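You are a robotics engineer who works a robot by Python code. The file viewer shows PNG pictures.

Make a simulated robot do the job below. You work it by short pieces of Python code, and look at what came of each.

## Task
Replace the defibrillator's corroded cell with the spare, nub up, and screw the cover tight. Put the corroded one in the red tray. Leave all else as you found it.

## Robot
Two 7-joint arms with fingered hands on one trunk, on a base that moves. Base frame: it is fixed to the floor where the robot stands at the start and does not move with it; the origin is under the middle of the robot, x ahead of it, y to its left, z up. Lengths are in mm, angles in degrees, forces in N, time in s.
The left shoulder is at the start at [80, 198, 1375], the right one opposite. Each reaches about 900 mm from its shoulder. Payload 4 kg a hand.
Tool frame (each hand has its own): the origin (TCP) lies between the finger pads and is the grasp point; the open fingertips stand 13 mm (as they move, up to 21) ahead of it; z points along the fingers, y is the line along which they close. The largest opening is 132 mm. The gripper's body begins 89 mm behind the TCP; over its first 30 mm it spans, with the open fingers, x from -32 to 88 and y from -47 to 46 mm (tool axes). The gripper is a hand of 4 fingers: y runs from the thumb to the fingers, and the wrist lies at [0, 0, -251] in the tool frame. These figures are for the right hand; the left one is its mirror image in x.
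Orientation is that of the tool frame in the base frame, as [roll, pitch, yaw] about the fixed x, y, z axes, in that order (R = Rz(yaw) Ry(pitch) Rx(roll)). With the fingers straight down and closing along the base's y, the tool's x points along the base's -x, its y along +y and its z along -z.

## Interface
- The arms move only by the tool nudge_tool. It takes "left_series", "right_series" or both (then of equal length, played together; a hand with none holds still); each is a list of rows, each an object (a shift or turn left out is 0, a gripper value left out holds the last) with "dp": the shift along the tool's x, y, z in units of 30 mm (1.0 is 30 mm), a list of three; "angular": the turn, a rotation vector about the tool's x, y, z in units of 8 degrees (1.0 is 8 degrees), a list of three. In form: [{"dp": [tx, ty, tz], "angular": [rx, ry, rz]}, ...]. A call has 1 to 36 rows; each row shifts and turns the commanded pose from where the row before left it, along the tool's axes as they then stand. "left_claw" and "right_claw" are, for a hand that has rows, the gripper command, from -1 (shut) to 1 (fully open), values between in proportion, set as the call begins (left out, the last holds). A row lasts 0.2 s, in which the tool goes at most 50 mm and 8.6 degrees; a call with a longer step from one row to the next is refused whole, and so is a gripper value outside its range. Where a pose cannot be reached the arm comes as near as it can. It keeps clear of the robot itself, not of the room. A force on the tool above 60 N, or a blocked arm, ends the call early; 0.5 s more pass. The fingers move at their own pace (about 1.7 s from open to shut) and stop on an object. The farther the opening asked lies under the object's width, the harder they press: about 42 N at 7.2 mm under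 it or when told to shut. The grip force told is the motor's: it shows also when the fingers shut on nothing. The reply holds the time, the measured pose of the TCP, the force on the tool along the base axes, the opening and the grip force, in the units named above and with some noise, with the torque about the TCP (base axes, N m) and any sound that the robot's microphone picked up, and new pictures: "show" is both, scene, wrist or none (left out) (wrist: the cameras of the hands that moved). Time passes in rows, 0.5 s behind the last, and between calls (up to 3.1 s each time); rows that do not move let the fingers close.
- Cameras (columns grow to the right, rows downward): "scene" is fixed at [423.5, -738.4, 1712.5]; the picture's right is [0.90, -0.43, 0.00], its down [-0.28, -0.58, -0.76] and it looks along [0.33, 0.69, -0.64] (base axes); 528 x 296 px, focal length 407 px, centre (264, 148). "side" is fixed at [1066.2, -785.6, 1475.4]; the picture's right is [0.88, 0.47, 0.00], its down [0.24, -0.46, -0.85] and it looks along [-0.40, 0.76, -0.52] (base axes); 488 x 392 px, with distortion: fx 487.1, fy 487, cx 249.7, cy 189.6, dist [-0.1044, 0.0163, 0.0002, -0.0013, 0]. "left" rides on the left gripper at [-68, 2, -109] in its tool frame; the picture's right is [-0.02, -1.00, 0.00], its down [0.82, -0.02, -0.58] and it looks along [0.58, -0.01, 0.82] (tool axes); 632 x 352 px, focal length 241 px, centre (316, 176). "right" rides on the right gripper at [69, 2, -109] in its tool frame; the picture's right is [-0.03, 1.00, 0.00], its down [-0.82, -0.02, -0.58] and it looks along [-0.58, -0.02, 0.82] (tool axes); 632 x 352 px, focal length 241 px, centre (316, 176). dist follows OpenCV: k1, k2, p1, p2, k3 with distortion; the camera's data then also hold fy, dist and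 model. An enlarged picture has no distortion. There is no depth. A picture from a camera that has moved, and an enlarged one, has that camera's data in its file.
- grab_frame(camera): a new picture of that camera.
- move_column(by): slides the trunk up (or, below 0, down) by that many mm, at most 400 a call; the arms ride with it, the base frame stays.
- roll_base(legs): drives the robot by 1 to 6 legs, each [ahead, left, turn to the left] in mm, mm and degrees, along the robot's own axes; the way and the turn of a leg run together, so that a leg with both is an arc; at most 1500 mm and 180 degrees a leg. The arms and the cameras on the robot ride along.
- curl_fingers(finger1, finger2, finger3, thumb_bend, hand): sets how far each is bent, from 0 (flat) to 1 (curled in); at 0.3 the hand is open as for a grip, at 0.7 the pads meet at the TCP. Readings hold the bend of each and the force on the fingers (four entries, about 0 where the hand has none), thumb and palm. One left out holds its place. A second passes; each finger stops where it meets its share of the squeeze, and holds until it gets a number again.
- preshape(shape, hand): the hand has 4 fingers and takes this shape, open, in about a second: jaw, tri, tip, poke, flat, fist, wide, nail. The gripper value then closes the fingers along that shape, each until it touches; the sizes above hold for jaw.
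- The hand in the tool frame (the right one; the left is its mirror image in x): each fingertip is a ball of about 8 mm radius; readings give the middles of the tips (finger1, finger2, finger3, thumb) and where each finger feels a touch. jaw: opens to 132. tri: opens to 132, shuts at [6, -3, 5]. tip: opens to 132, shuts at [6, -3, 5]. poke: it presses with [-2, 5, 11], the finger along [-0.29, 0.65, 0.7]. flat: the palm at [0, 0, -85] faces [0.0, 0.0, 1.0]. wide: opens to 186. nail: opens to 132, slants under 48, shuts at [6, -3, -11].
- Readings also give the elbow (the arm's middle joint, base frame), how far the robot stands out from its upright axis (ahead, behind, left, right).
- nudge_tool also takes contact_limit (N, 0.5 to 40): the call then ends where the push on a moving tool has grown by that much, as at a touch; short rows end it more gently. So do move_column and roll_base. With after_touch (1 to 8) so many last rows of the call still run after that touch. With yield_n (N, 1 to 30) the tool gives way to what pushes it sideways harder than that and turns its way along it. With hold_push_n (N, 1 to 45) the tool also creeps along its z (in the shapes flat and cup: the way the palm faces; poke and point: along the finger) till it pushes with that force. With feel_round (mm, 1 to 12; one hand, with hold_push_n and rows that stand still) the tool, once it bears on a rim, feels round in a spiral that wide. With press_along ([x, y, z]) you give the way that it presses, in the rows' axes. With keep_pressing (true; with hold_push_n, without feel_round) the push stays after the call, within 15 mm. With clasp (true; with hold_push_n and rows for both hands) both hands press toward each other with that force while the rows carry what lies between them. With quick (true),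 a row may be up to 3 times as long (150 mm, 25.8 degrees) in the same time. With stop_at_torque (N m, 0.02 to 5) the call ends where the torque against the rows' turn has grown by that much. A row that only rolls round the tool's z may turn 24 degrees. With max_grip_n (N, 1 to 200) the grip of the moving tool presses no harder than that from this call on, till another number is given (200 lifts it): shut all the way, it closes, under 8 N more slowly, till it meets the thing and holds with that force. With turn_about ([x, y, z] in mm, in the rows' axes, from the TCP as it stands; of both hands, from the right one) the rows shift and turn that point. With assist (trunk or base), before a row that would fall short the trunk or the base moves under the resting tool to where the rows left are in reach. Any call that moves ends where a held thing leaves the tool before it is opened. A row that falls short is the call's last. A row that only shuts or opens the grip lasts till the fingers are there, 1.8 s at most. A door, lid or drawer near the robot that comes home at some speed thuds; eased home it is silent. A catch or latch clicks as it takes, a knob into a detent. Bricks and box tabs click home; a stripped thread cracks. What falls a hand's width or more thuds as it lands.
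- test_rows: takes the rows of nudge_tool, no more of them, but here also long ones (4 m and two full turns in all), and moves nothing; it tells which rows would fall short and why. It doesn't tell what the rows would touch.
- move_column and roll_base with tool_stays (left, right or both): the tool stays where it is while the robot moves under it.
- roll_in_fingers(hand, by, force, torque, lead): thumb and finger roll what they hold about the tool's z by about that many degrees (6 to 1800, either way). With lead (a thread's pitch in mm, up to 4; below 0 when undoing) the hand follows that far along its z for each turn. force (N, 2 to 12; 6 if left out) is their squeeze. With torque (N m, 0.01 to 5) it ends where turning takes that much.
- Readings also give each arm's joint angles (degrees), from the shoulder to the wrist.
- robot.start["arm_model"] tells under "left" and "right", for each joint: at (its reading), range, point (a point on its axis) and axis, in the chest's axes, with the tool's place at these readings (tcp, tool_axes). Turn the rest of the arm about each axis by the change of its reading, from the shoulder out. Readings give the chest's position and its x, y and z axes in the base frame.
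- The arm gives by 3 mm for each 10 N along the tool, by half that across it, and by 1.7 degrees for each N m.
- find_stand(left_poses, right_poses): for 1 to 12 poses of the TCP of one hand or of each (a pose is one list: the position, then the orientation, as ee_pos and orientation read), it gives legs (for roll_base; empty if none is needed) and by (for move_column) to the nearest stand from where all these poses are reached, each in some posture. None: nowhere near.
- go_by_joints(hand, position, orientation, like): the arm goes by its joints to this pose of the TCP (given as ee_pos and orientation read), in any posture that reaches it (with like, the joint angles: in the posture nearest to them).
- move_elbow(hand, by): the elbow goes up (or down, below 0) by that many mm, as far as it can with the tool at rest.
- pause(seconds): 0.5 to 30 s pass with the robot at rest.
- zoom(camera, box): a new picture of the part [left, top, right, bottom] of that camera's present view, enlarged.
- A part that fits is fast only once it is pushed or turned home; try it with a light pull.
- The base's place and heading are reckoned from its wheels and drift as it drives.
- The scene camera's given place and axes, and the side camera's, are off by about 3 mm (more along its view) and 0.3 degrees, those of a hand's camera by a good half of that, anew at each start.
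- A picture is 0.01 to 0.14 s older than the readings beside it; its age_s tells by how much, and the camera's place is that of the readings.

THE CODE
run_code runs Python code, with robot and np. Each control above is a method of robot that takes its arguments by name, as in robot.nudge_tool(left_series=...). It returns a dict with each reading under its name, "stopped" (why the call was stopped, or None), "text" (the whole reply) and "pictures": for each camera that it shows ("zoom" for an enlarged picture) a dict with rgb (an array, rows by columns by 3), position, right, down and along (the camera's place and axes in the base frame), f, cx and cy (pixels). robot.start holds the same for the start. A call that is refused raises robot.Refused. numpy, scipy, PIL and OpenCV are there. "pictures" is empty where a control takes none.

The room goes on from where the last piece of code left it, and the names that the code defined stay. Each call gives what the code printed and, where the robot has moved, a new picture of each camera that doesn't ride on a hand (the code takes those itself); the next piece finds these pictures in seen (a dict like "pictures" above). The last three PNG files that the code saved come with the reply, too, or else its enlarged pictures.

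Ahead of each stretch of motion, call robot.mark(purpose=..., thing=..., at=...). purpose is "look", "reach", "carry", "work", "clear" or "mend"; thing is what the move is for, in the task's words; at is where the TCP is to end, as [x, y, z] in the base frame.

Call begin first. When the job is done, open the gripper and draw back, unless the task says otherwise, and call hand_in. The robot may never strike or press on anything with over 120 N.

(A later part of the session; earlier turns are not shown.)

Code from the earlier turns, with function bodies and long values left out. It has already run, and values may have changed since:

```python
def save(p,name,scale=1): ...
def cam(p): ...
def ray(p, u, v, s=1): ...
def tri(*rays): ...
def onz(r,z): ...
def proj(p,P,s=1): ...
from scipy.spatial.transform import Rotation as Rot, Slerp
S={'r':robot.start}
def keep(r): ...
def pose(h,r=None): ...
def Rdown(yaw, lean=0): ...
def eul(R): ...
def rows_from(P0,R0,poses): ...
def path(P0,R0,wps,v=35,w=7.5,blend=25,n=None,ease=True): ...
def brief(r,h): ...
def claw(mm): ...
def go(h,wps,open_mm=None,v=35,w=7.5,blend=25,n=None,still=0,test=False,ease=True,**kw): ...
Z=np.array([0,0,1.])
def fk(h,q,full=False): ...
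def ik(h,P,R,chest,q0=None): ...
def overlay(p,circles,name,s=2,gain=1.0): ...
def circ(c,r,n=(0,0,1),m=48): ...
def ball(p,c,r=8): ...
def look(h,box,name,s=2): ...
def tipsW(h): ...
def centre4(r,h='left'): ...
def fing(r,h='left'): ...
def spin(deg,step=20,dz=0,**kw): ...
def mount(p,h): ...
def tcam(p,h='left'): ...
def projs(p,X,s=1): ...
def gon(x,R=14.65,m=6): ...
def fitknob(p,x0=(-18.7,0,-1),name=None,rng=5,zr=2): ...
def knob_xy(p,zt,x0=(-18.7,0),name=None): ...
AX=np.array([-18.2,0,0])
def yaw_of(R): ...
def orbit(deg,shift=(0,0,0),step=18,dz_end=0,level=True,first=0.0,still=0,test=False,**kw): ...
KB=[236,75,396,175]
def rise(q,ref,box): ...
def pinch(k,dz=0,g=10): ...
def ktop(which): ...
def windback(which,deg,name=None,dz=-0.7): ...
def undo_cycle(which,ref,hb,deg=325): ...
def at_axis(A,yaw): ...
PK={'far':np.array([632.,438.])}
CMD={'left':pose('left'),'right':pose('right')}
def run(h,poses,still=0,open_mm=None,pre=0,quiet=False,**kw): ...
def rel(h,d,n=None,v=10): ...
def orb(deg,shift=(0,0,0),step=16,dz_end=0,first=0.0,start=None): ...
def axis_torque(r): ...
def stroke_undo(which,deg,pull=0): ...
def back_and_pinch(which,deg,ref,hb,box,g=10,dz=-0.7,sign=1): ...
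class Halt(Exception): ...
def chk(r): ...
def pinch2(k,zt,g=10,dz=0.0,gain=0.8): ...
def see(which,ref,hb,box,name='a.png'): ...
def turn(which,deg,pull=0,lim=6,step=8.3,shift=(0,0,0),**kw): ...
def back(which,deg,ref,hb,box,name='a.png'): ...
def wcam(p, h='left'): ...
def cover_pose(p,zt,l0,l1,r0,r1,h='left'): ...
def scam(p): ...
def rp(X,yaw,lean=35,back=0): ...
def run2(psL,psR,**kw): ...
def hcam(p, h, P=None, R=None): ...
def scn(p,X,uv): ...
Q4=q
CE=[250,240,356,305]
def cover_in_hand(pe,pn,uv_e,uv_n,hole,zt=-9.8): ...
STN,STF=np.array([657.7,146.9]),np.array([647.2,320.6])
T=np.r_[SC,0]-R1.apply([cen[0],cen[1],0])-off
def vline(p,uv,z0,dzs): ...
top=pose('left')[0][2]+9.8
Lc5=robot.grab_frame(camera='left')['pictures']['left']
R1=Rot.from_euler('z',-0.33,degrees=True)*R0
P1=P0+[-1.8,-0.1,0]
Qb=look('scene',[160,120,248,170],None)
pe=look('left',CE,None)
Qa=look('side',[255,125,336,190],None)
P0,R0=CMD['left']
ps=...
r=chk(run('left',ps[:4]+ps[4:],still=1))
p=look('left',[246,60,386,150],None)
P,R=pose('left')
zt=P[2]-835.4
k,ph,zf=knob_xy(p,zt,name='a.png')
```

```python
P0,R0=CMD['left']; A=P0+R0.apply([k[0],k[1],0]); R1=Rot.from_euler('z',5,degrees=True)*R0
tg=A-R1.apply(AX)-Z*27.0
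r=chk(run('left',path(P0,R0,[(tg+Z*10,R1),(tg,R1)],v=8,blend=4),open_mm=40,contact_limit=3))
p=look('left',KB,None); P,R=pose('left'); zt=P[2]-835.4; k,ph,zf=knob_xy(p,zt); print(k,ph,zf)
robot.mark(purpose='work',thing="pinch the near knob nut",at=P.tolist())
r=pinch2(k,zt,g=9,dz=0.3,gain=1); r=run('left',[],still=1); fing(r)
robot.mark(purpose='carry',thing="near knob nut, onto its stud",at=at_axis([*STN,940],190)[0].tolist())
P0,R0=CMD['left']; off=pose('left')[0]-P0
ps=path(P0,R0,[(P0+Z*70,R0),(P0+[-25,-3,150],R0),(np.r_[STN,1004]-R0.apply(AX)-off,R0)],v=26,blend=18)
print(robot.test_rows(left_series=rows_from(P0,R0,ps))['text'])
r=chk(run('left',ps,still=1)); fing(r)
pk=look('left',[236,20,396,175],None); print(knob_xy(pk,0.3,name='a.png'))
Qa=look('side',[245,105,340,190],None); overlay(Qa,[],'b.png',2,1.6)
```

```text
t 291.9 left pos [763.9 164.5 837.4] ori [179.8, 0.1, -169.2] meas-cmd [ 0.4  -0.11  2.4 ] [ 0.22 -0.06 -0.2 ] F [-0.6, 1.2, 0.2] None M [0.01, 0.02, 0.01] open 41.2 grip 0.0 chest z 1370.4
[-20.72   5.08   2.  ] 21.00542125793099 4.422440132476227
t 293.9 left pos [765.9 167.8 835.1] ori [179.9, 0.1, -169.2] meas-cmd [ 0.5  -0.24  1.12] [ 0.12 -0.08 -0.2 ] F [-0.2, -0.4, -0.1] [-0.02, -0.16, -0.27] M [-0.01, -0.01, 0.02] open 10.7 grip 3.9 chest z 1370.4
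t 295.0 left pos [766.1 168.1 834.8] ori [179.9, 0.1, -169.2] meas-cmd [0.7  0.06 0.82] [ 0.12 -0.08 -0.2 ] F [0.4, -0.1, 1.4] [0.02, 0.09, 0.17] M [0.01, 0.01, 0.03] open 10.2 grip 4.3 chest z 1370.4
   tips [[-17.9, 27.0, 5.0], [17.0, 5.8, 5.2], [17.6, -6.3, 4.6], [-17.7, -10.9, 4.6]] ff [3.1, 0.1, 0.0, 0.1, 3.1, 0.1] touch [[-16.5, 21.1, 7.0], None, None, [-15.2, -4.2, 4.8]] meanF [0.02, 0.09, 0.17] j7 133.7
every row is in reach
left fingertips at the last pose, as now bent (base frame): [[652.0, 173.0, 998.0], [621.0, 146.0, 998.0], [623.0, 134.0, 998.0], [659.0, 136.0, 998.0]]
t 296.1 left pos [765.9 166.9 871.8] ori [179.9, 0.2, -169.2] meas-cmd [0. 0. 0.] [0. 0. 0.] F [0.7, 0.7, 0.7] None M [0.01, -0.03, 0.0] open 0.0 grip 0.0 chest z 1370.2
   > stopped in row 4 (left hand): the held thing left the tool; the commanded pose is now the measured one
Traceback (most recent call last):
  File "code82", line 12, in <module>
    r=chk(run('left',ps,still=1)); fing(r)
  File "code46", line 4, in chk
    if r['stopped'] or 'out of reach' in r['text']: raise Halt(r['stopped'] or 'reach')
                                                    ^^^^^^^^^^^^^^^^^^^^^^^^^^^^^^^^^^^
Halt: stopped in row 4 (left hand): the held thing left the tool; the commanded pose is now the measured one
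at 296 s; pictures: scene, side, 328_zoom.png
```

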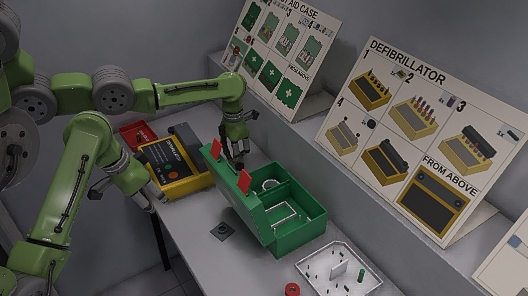

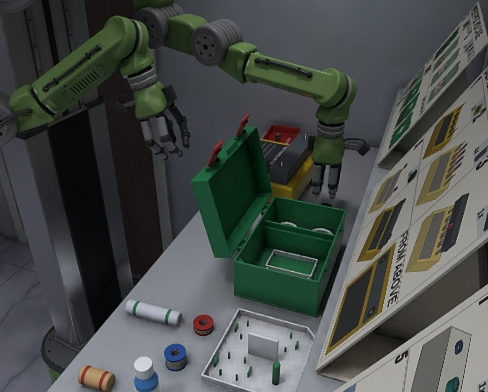

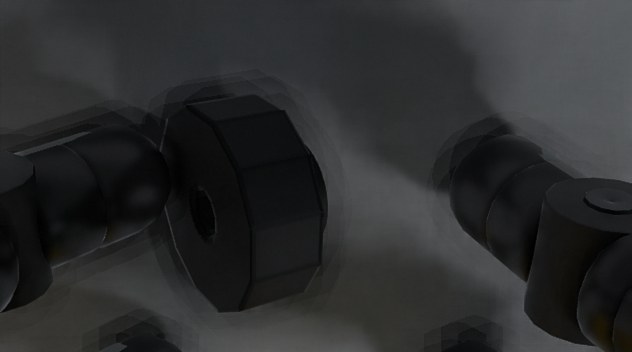

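```python
Lf=robot.grab_frame(camera='left')['pictures']['left']; overlay(Lf,[],'a.png',2,1.7)
Qb=look('scene',[200,130,288,180],None); overlay(Qb,[],'b.png',2,1.7)
Qa=look('side',[290,160,371,225],None); overlay(Qa,[],'c.png',2,1.7)
print(S['r']['text'])
```

```text
t: 296.1
left_ee_pos: [765.9, 166.9, 871.8]
left_orientation: [179.9, 0.2, -169.2]
left_contact_force: [0.7, 0.7, 0.7]
left_moment: [0.01, -0.03, 0.0]
left_opening: 0.0
left_finger_force: 0.0
left_shape: tip
left_bend: [0.64, 0.7, 0.7, 0.7]
left_finger forces: [0.0, 0.0, 0.1, 0.1, 0.0, 0.0]
left_fingertips: [[-18.3, 16.9, 5.3], [17.3, 7.2, 5.6], [17.8, -7.3, 5.7], [-17.9, -5.3, 5.7]]
left_joint angles: [-3.2, 8.7, 62.1, 14.7, 31.9, -102.9, 136.4]
left_elbow: [463.4, 183.2, 1183.5]
right_ee_pos: [479.0, -26.0, 1000.4]
right_orientation: [179.8, 20.2, -165.2]
right_contact_force: [-0.2, 0.5, 1.5]
right_moment: [-0.01, 0.01, 0.0]
right_opening: 28.0
right_finger_force: 0.0
right_shape: tip
right_bend: [0.62, 0.61, 0.62, 0.62]
right_finger forces: [0.0, 0.1, 0.0, 0.0, 0.0, 0.1]
right_fingertips: [[18.5, 21.8, 5.0], [-17.7, 21.9, 4.7], [-18.2, -21.9, 4.9], [18.3, -22.0, 5.3]]
right_joint angles: [-49.7, -54.3, 60.2, 115.4, 120.9, 130.9, 72.5]
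right_elbow: [212.2, -264.1, 1109.4]
left joints allow a turn about the tool's z of: [320.0, -30.0]
trunk travel left (down, up): [-780.0, 60.0]
robot x, y, heading: [187.0, -4.9, -0.1]
stands out: [674.0, 275.0, 275.0, 387.0]
chest position: [189.0, -1.0, 1370.2]
chest axes: [[1.0, -0.0035, -0.0021], [0.0035, 1.0, -0.0001], [0.0021, 0.0001, 1.0]]
stopped in row 4 (left hand): the held thing left the tool; the commanded pose is now the measured one
at 296 s; pictures: a.png, b.png, c.png
```

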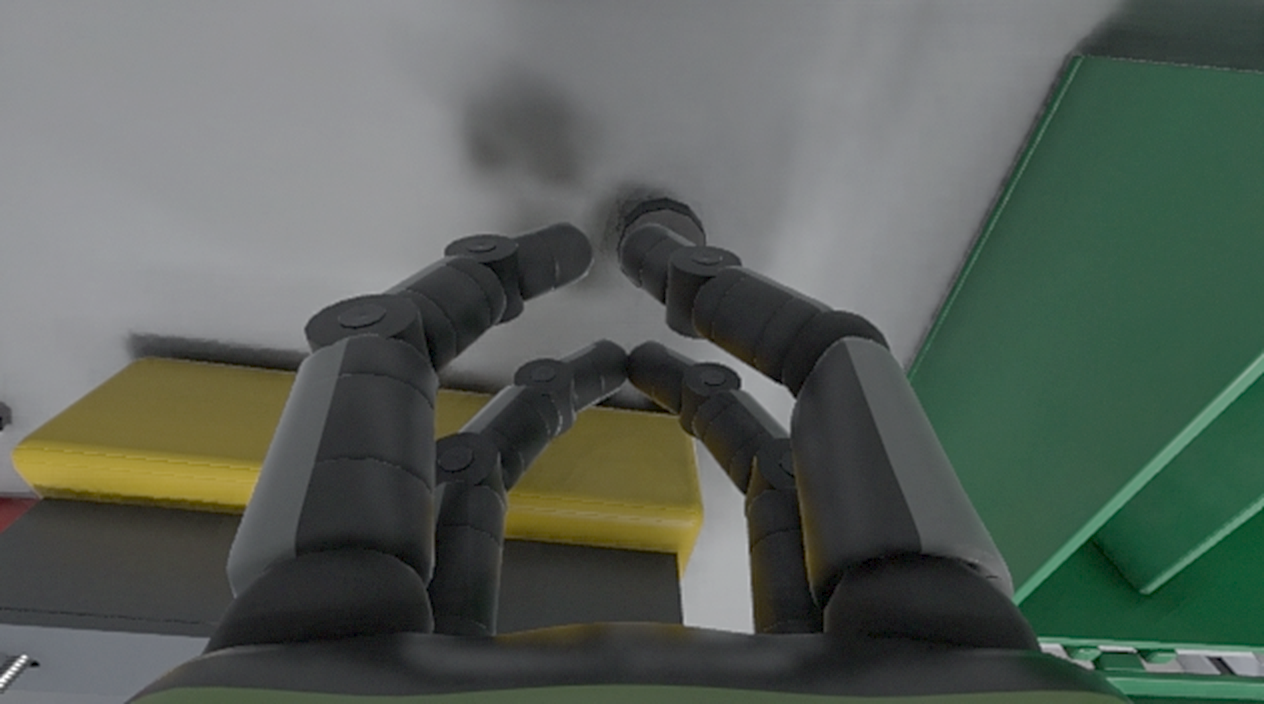

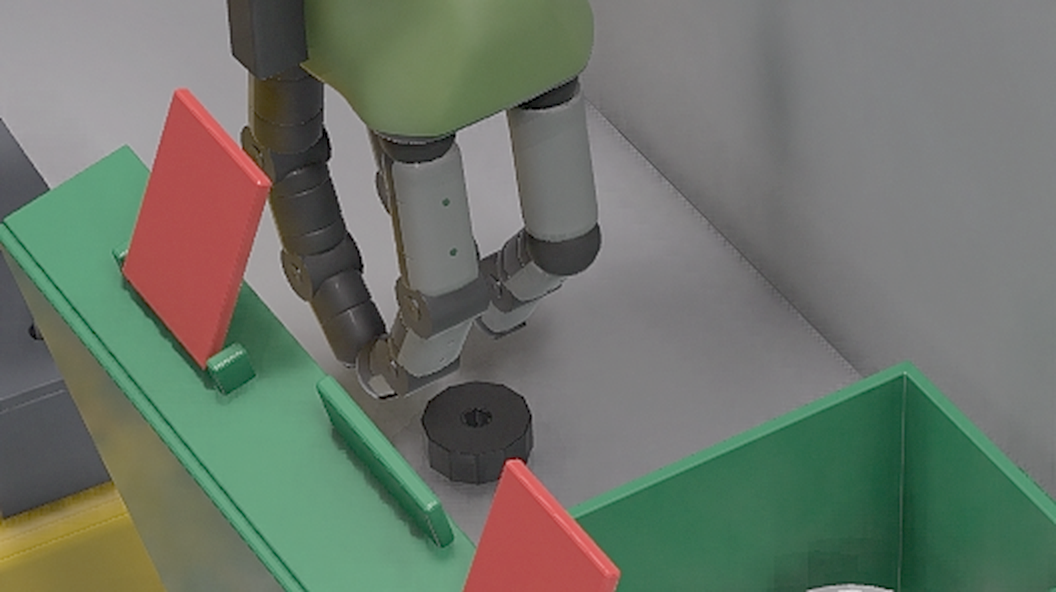

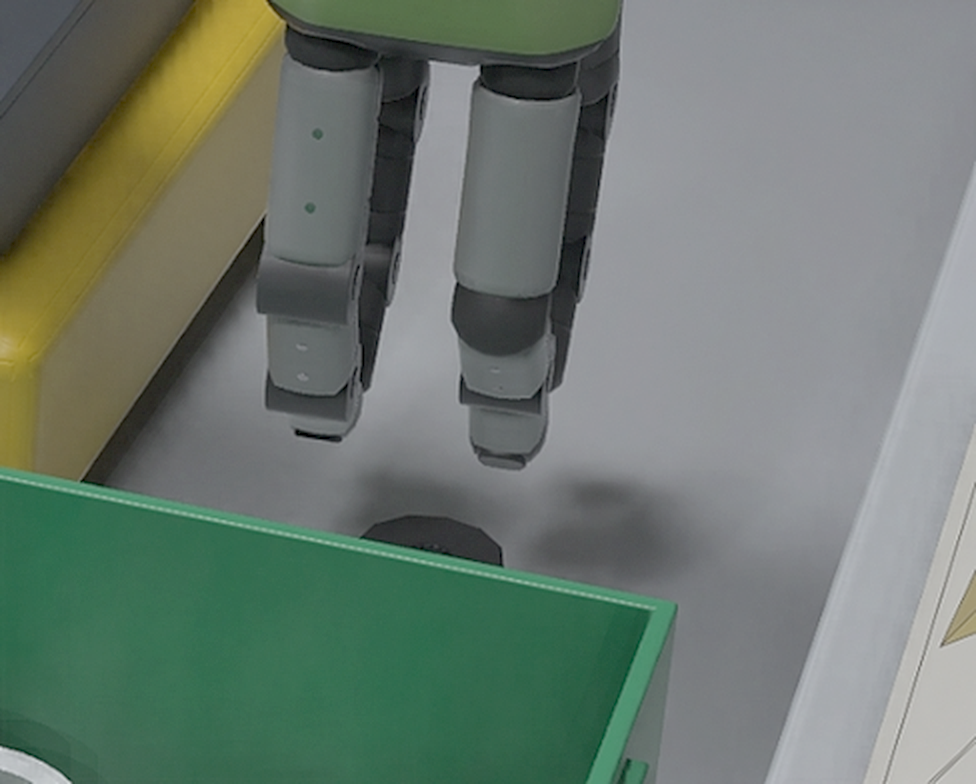

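```python
N1=onz(ray(Qb,476,418,2),830)-onz(ray(Q4,957,507,2),830)+[781,168.6,0]; print(N1)
robot.mark(purpose='mend',thing="pick up the near knob nut again",at=at_axis([*N1[:2],835.5],190.8)[0].tolist())
CMD['left']=pose('left'); P0,R0=CMD['left']
r=chk(run('left',path(P0,R0,[(np.r_[N1[:2],858]-R0.apply(AX),R0)],n=4),open_mm=50,still=1)); fing(r)
p=look('left',[246,60,386,150],None); P,R=pose('left'); zt=P[2]-835.4
k,ph,zf=knob_xy(p,zt,name='a.png'); print(k,ph,zf,P+R.apply(k))
Qb=look('scene',[200,130,288,180],None); overlay(Qb,[],'b.png',2,1.7)
```

```text
[774.56 158.56   0.  ]
t 297.2 left pos [756.8 154.5 858.5] ori [179.8, 0.3, -169.2] meas-cmd [ 0.12 -0.65  0.56] [ 0.12 -0.08  0.  ] F [0.3, 1.3, 0.5] None M [0.01, 0.02, 0.03] open 49.0 grip 0.0 chest z 1371.3
   tips [[-18.1, 32.8, 5.0], [18.1, 33.2, 4.8], [17.9, -32.5, 4.7], [-17.8, -32.5, 5.4]] ff [0.1, 0.0, 0.0, 0.1, 0.0, 0.1] touch None meanF None j7 137.2
[-18.49  -0.29  23.1 ] 3.6742643873248406 22.302446946777515 [775.12 157.78 835.5 ]
at 297 s; pictures: scene, side, a.png, b.png
```

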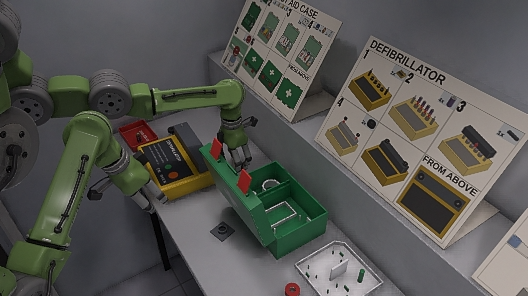

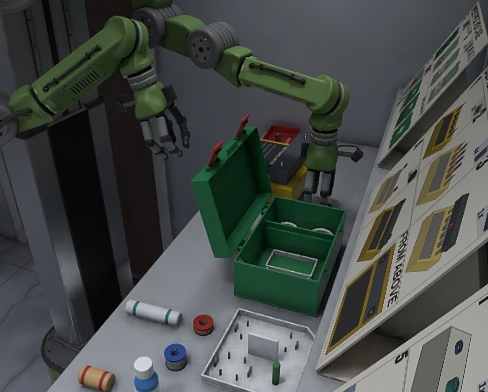

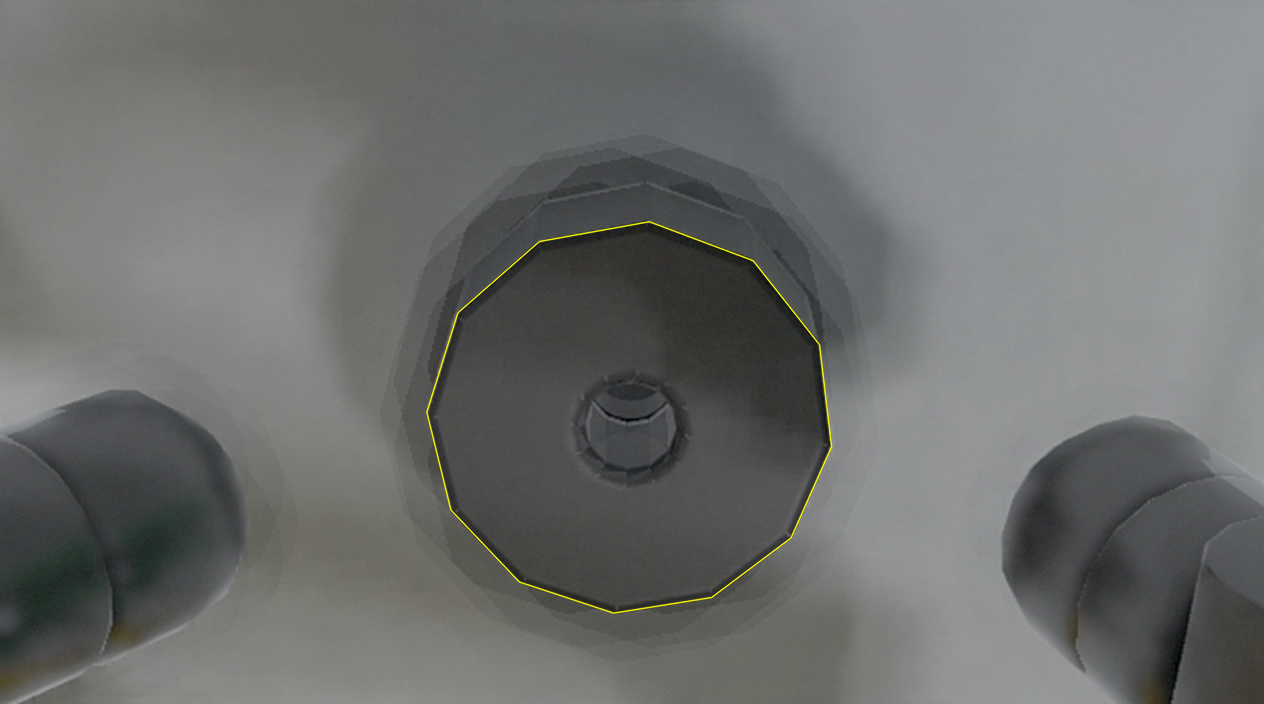

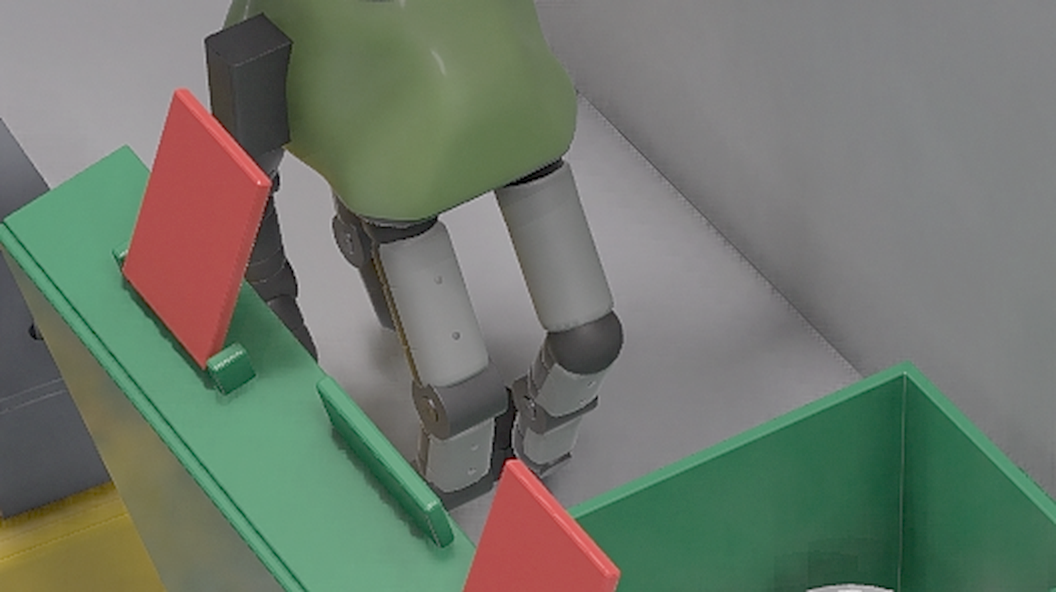

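```python
r=chk(run('left',rel('left',[-0.3,-0.3,22.3],n=6),contact_limit=2))
p=look('left',KB,None); P,R=pose('left'); zt=P[2]-835.4; k,ph,zf=knob_xy(p,zt,name='a.png'); print(k,ph,zf)
assert np.linalg.norm(k[:2]-AX[:2])<2
robot.mark(purpose='work',thing="pinch the near knob nut",at=P.tolist())
r=run('left',rel('left',[k[0]-AX[0],k[1],0.5*(zt-0.3)],n=1),still=8,left_claw=-1,max_grip_n=9); fing(r)
p=look('left',KB,None); k,ph,zf=knob_xy(p,0.3,name='b.png'); print(k,ph,zf)
```

```text
t 298.8 left pos [757.4 153.9 835.3] ori [179.8, 0.3, -169.2] meas-cmd [ 0.3  -1.07 -0.34] [ 0.12 -0.08  0.  ] F [-0.2, 0.2, 0.4] None M [-0.02, 0.0, 0.01] open 49.5 grip 0.0 chest z 1371.3
[-16.64   0.01  -0.1 ] 3.646957117469457 -0.8052860675842619
t 301.1 left pos [755.9 155.3 835.2] ori [179.8, 0.2, -169.2] meas-cmd [ 0.34  0.61 -0.63] [0.1  0.02 0.  ] F [0.2, 0.7, 1.5] [0.02, 0.01, 2.32] M [0.03, 0.02, 0.01] open 14.4 grip 8.9 chest z 1371.3
   tips [[-17.8, 22.1, 5.8], [18.8, 6.1, 5.7], [18.2, -7.1, 5.5], [-18.0, -20.4, 6.1]] ff [3.1, 0.0, 0.1, 0.0, 2.1, 0.0] touch [[-19.0, 18.1, 8.8], None, None, [-16.8, -14.1, 6.0]] meanF [0.02, 0.01, 2.32] j7 135.3
[-17.86   0.84   0.3 ] 3.9333846853448033 -0.7433833202561525
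at 301 s; pictures: scene, side, a.png, b.png
```

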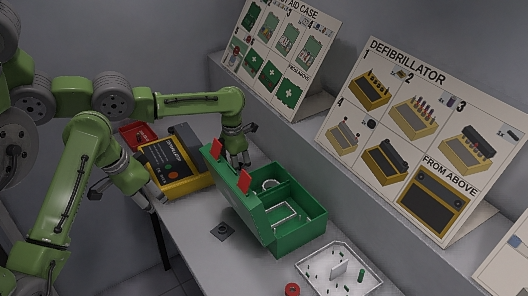

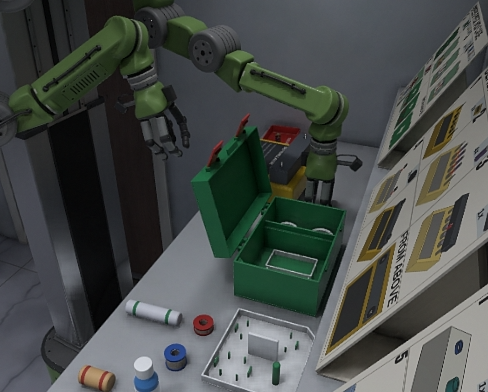

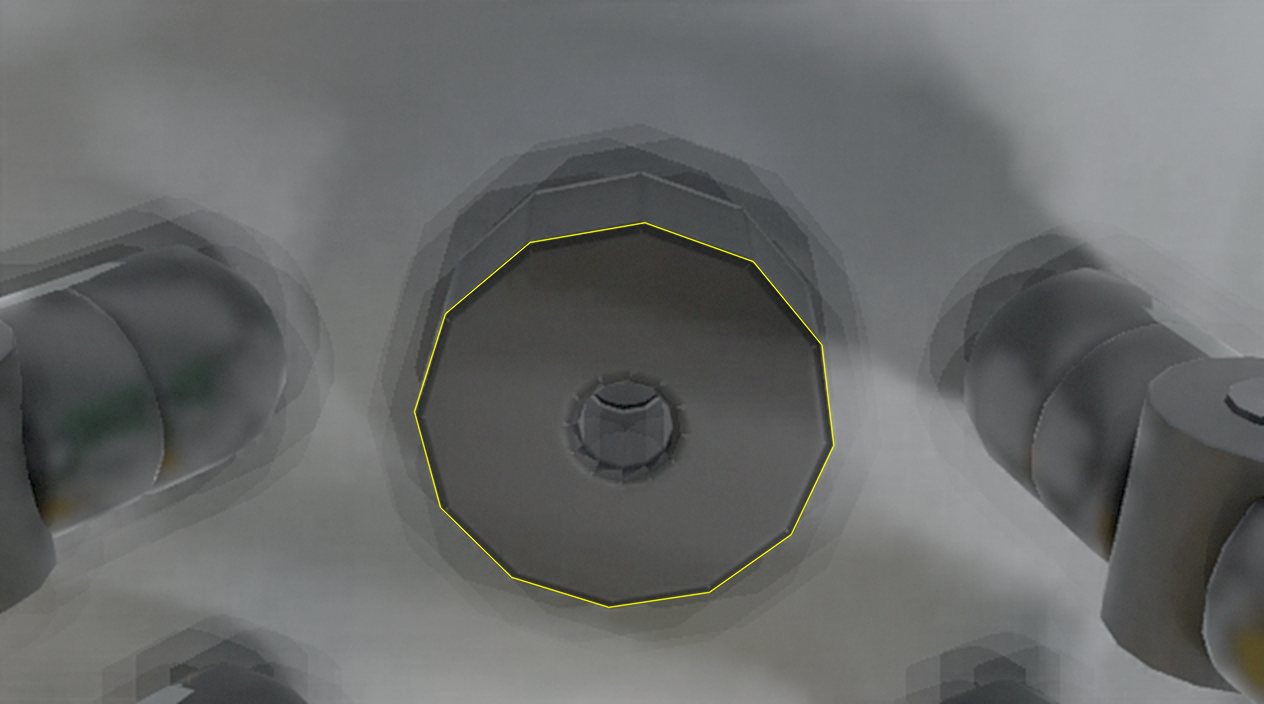

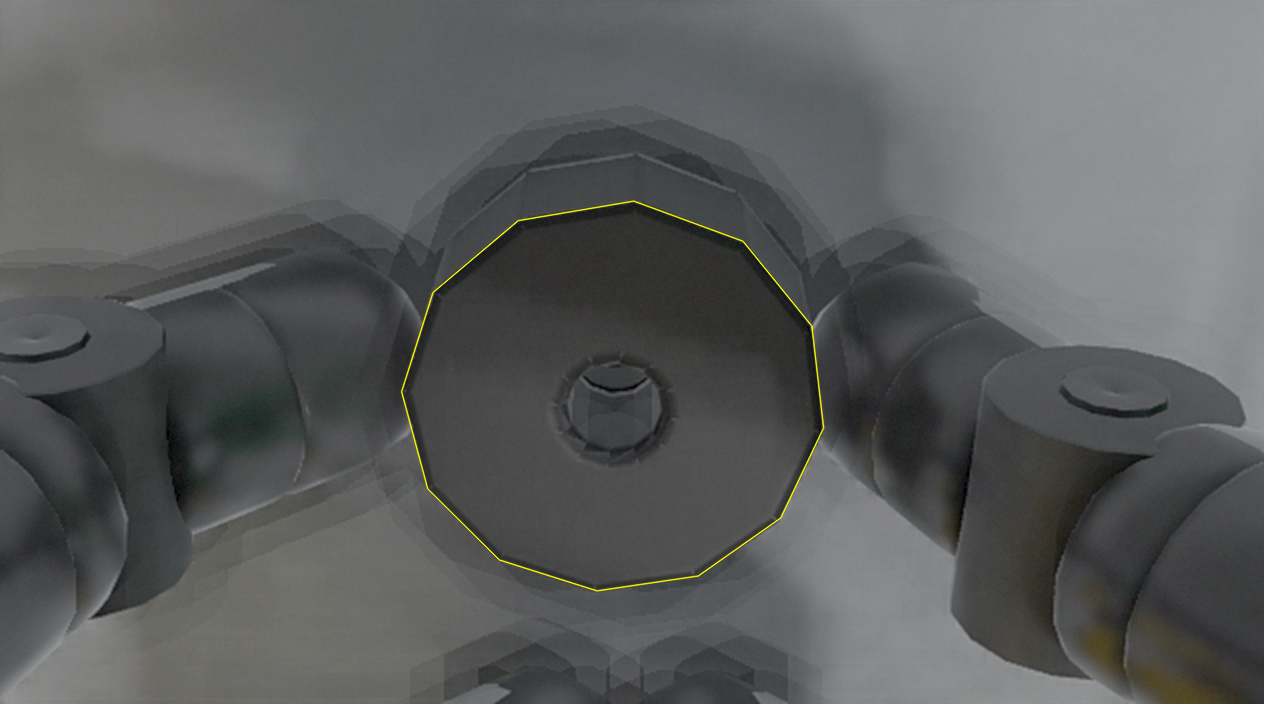

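```python
robot.mark(purpose='carry',thing="near knob nut, onto its stud",at=at_axis([*STN,940],190)[0].tolist())
P0,R0=CMD['left']
r=chk(run('left',[(P0+Z*1.5,R0),(P0+Z*3,R0),(P0+Z*6,R0),(P0+Z*14,R0)])); fing(r)
p=look('left',KB,None); k,ph,zf=knob_xy(p,0.3,name='c.png'); print(k,ph,zf)
assert min(r['left_finger forces'][0],r['left_finger forces'][4])>4
P0,R0=CMD['left']; off=np.array([0.3,0,-0.4])
ps=path(P0,R0,[(P0+Z*60,R0),(P0+[-20,-3,135],R0),(np.r_[STN,1004]-R0.apply(AX)-off,R0)],v=24,blend=18)
print(robot.test_rows(left_series=rows_from(P0,R0,ps))['text'])
r=chk(run('left',ps,still=1)); fing(r)
pk=look('left',[236,20,396,175],None); print(knob_xy(pk,0.3,name='a.png'))
Qa=look('side',[245,105,340,190],None); overlay(Qa,[],'b.png',2,1.6)
```

```text
t 302.4 left pos [755.6 154.1 848.6] ori [179.8, 0.3, -169.2] meas-cmd [ 0.04 -0.59 -1.23] [ 0.12 -0.08  0.  ] F [-0.2, 0.6, -0.8] None M [-0.04, 0.0, -0.01] open 15.6 grip 8.9 chest z 1371.3
   tips [[-18.2, 20.8, 5.1], [17.9, 5.1, 5.3], [18.0, -5.9, 4.1], [-17.9, -19.8, 5.3]] ff [8.1, 0.1, 0.0, 0.0, 8.1, 0.0] touch [[-18.3, 15.9, 4.6], None, None, [-18.2, -14.1, 4.4]] meanF None j7 136.4
[-17.31   0.75   0.3 ] 6.787194765396527 2.9290983427678743
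every row is in reach
left fingertips at the last pose, as now bent (base frame): [[653.0, 167.0, 999.0], [621.0, 145.0, 998.0], [623.0, 134.0, 999.0], [660.0, 128.0, 998.0]]
t 305.3 left pos [ 640.5  144.4 1007.2] ori [179.8, 0.3, -169.2] meas-cmd [0.98 0.91 2.86] [ 0.12 -0.08  0.  ] F [0.7, 0.0, -1.4] None M [0.03, -0.01, -0.03] open 15.6 grip 9.4 chest z 1366.8
   tips [[-18.2, 20.8, 5.1], [17.9, 5.1, 5.3], [18.0, -5.9, 4.1], [-17.9, -19.8, 5.3]] ff [8.0, 0.0, 0.0, 0.0, 8.0, 0.0] touch [[-19.1, 16.0, 5.0], None, None, [-18.3, -14.7, 4.5]] meanF None j7 164.9
(array([-17.53,   1.07,   0.3 ]), np.float64(6.553554790413662), np.float64(0.051063903223238054))
at 305 s; pictures: scene, side, c.png, a.png, b.png
```

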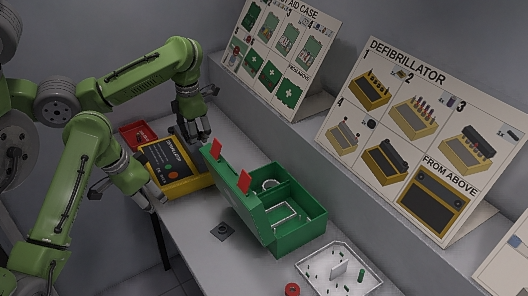

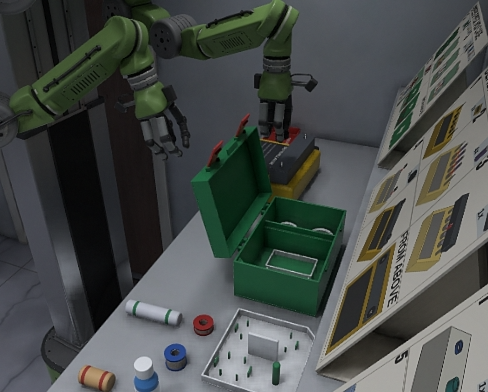

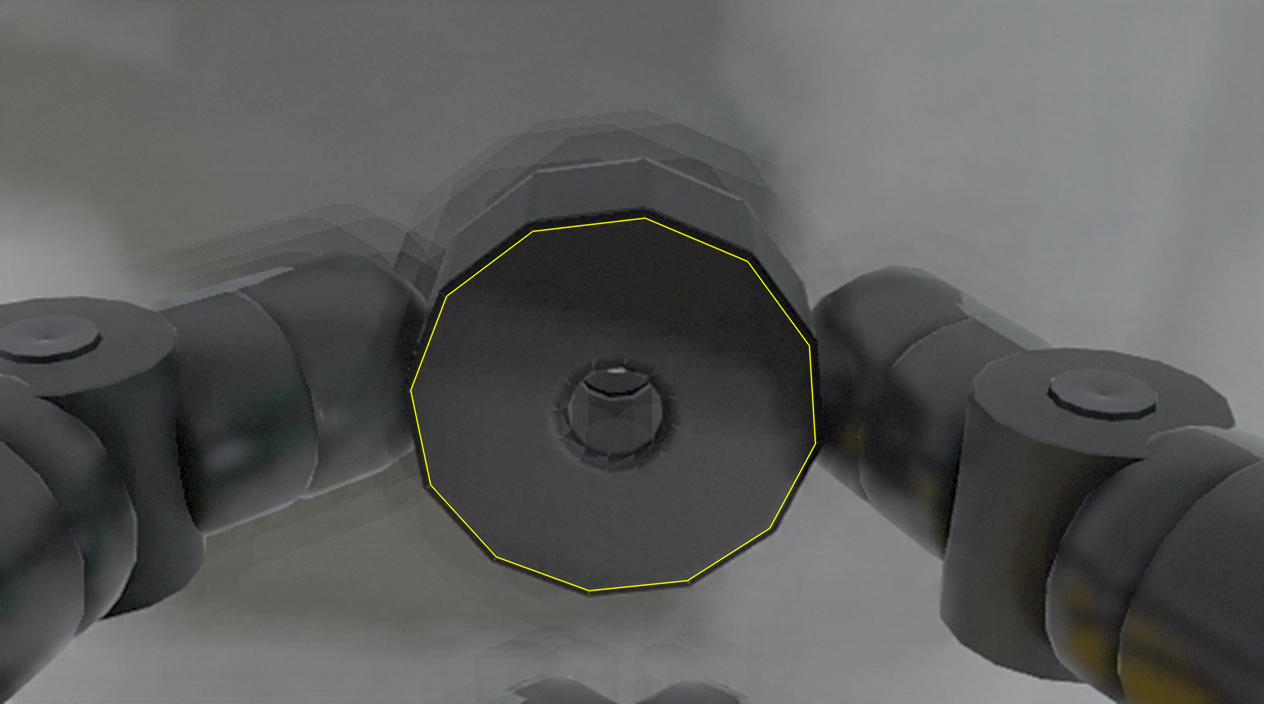

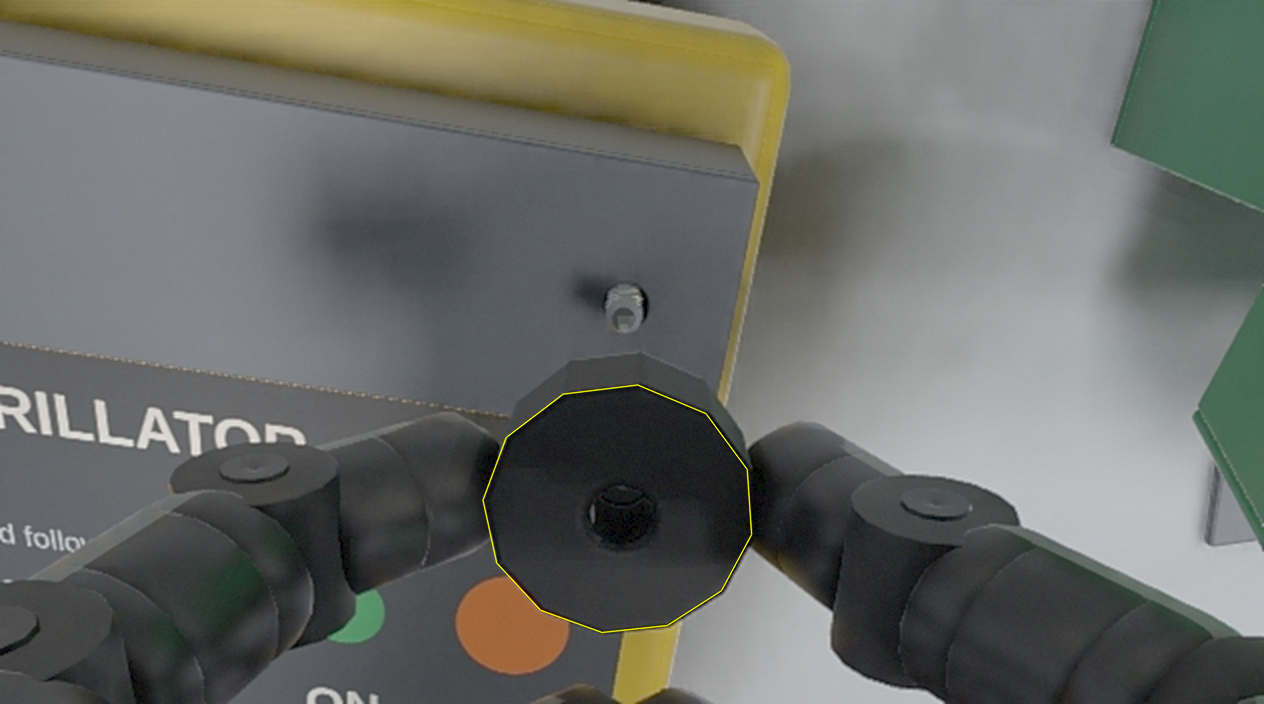

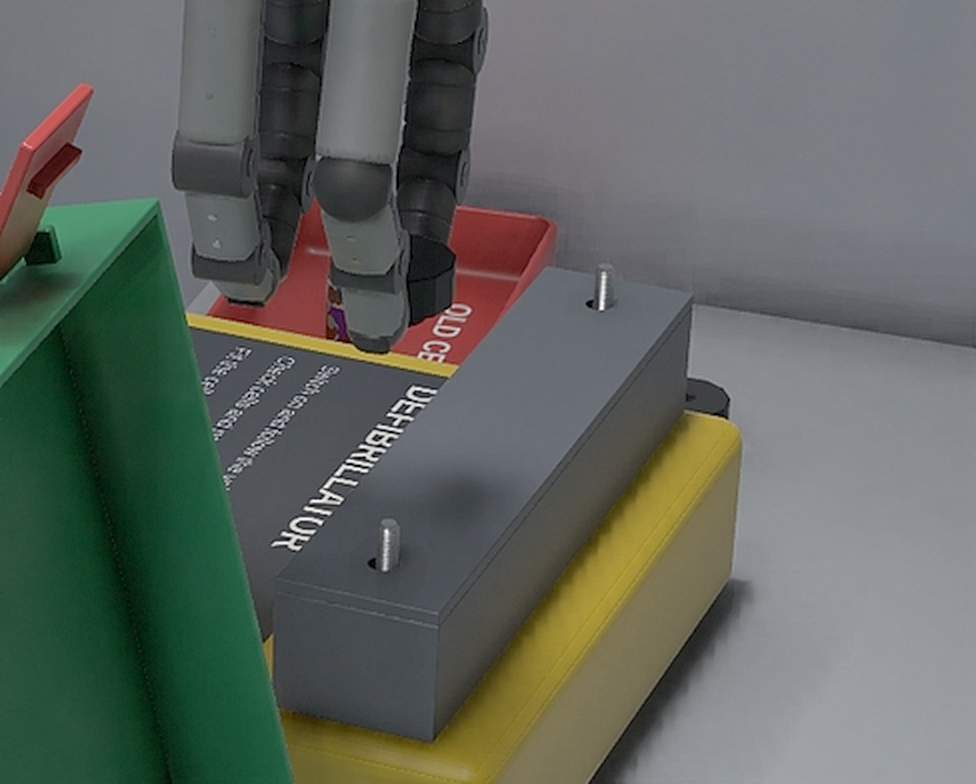

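```python
def hole_vs_stud(pk,uv,kn,ztop=932):
    P,R=pk['pose']['left']; Pz=(P[2]+CMD['left'][0][2])/2
    c=hcam(pk,'left',np.r_[P[:2],Pz],R); st=onz(ray(c,*uv,2),ztop); ho=P+R.apply(kn); print('stud',st,'hole',ho)
    return np.r_[(st-ho)[:2],0]
KN=np.array([-17.4,0.9,0.3])
d=hole_vs_stud(pk,(624,320),KN); print(d)
P0,R0=CMD['left']
r=chk(run('left',path(P0,R0,[(P0+d-Z*25,R0),(np.r_[(P0+d)[:2],952.5],R0)],v=14,blend=6),still=1)); fing(r)
Qa=look('side',[255,125,336,190],None)
P,R=pose('left'); X=onz(ray(Qa,322,442,2),932)
overlay(Qa,[(circ(X+Z*(P[2]-0.3-932-dz),14.65),(255,255,0)) for dz in (0,12)],'b.png',2,1.8)
pk2=look('left',[216,45,416,195],None); overlay(pk2,[],'a.png',2,1.7)
Qb=look('scene',[160,120,248,170],None); overlay(Qb,[],'c.png',2,1.7)
```

```text
stud [658.13 148.89 932.  ] hole [ 657.42  148.55 1006.99]
[0.71 0.35 0.  ]
t 306.7 left pos [638.9 145.4 953.1] ori [179.8, 0.2, -169.2] meas-cmd [-1.33  1.56  0.6 ] [0.1  0.02 0.  ] F [0.0, 0.4, 0.1] None M [0.01, -0.01, -0.01] open 15.6 grip 9.1 chest z 1366.8
   tips [[-18.2, 20.8, 5.1], [17.9, 5.1, 5.3], [18.0, -5.9, 4.1], [-17.9, -19.8, 5.3]] ff [7.9, 0.0, 0.1, 0.0, 8.1, 0.0] touch [[-18.7, 16.4, 5.2], None, None, [-18.6, -13.3, 5.1]] meanF None j7 158.0
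at 307 s; pictures: scene, side, b.png, a.png, c.png
```

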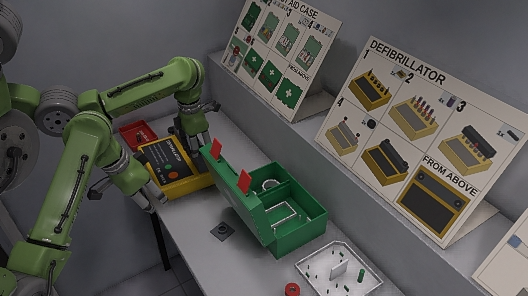

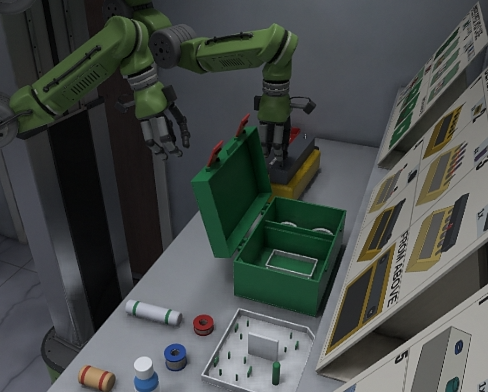

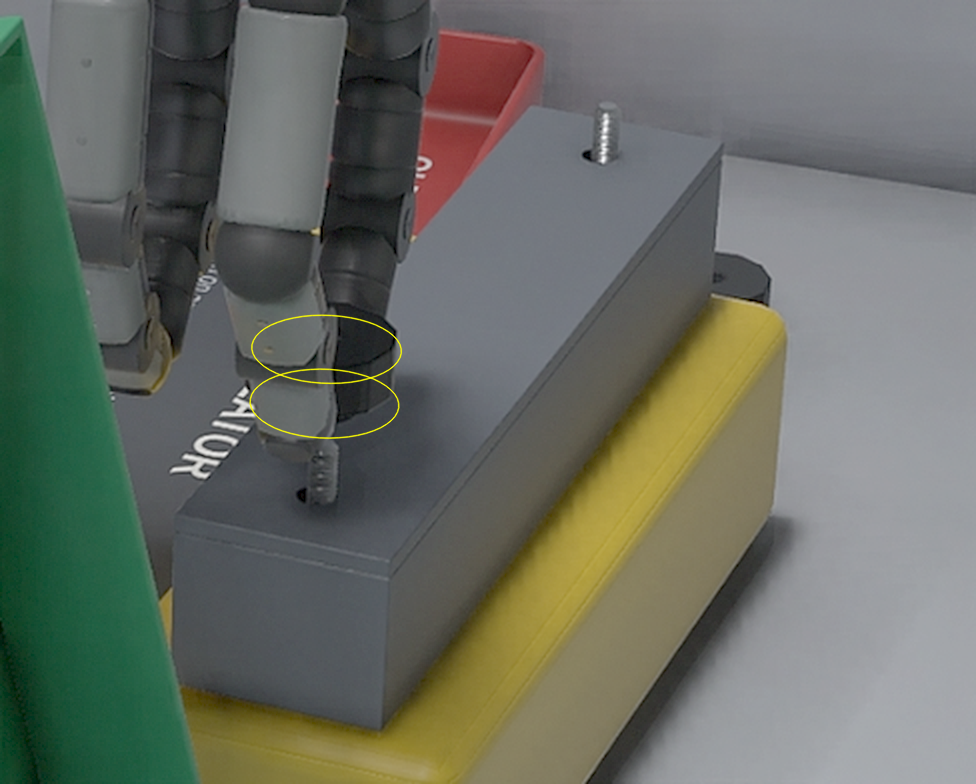

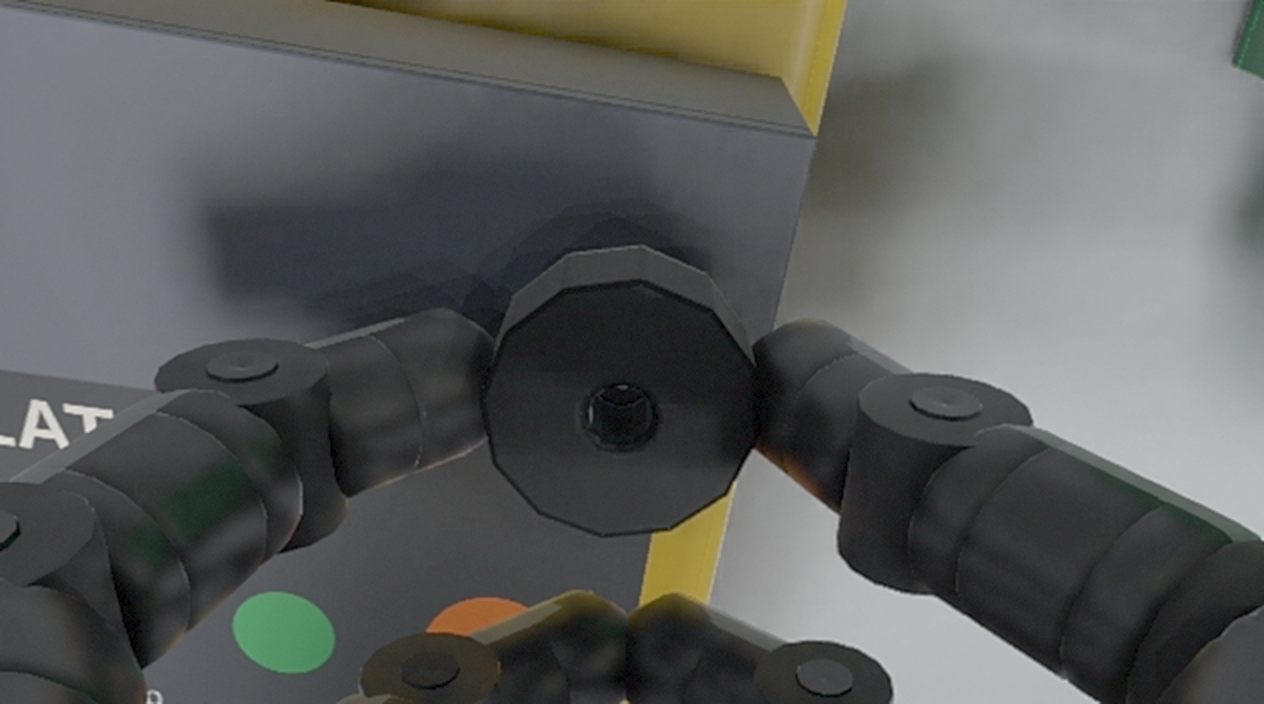

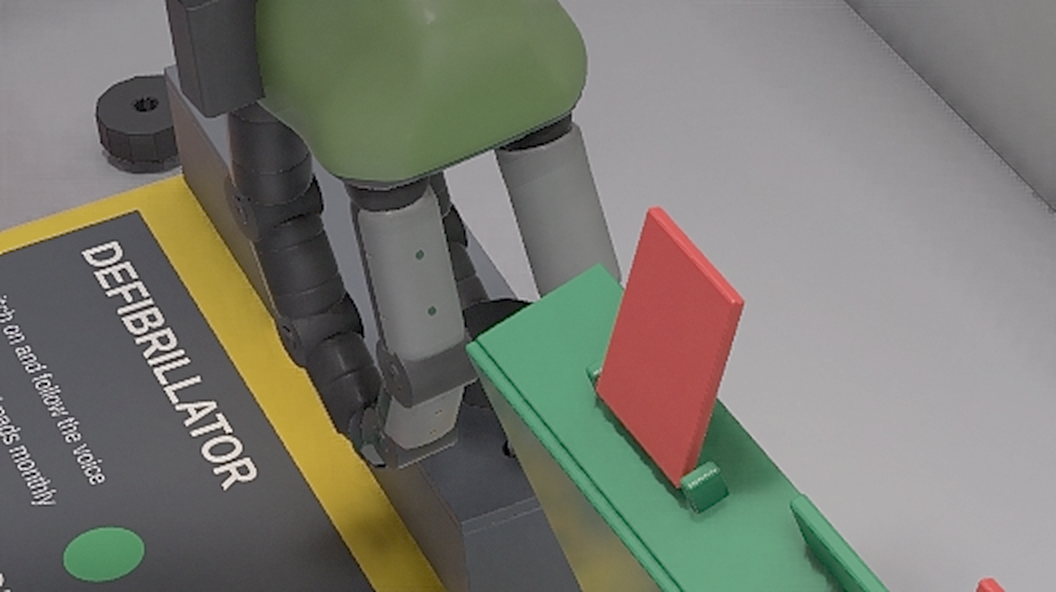

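```python
def stud_by_corner(pkA,studA,cornerA,zA,pkB,cornerB,zB):
    a=hcam(pkA,'left',np.r_[0,0,zA],pkA['pose']['left'][1]); b=hcam(pkB,'left',np.r_[0,0,zB],pkB['pose']['left'][1])
    rel_=onz(ray(a,*studA,2),932)-onz(ray(a,*cornerA,2),919.5)
    st=onz(ray(b,*cornerB,2),919.5)+rel_; return st,rel_
for zA,zB in ((1005.5,953),(1004.3,952.5),(1007,954.5)):
    st,rl=stud_by_corner(pk,(624,320),(759,182),zA,pk2,(816,137),zB); print(rl,st-pose('left')[1].apply(KN))
```

```text
[-22.71  17.5   12.5 ] [  2.35  -0.66 932.24]
[-22.55  17.4   12.5 ] [  2.6   -0.67 932.24]
[-22.91  17.63  12.5 ] [  1.88  -0.82 932.24]
at 307 s; pictures: none, as the robot has not moved
```

```python
P0,R0=CMD['left']; P1=P0+[1.6,-0.8,0]
r=run('left',[(P1-Z*0.7,R0)]+[(P1-Z*(0.7+1.8*i),R0) for i in range(1,11)],contact_limit=2.2); fing(r)
Qa=look('side',[255,125,336,190],None); overlay(Qa,[],'b.png',2,1.8)
p=look('left',KB,None); print(knob_xy(p,0.3)); overlay(p,[],'a.png',2,2.2)
```

```text
t 308.6 left pos [641.6 143.8 945.3] ori [179.8, 0.3, -169.2] meas-cmd [0. 0. 0.] [0. 0. 0.] F [0.3, 0.8, 1.3] None M [0.03, -0.02, 0.0] open 15.7 grip 8.8 chest z 1366.8
   > stopped in row 7 (left hand): the force on the tool changed by as much as was asked; the commanded pose now lies on the row's line, as far along as the tool got
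   tips [[-18.2, 20.8, 5.1], [17.9, 5.1, 5.3], [18.0, -5.9, 4.1], [-17.9, -19.8, 5.3]] ff [9.0, 0.1, 0.0, 0.0, 8.2, 0.0] touch [[-19.6, 16.2, 4.6], None, None, [-17.7, -14.4, 5.2]] meanF None j7 157.0
(array([-17.43,   1.25,   0.3 ]), np.float64(5.646802135913216), np.float64(-0.2827799983159801))
at 309 s; pictures: scene, side, b.png, a.png
```

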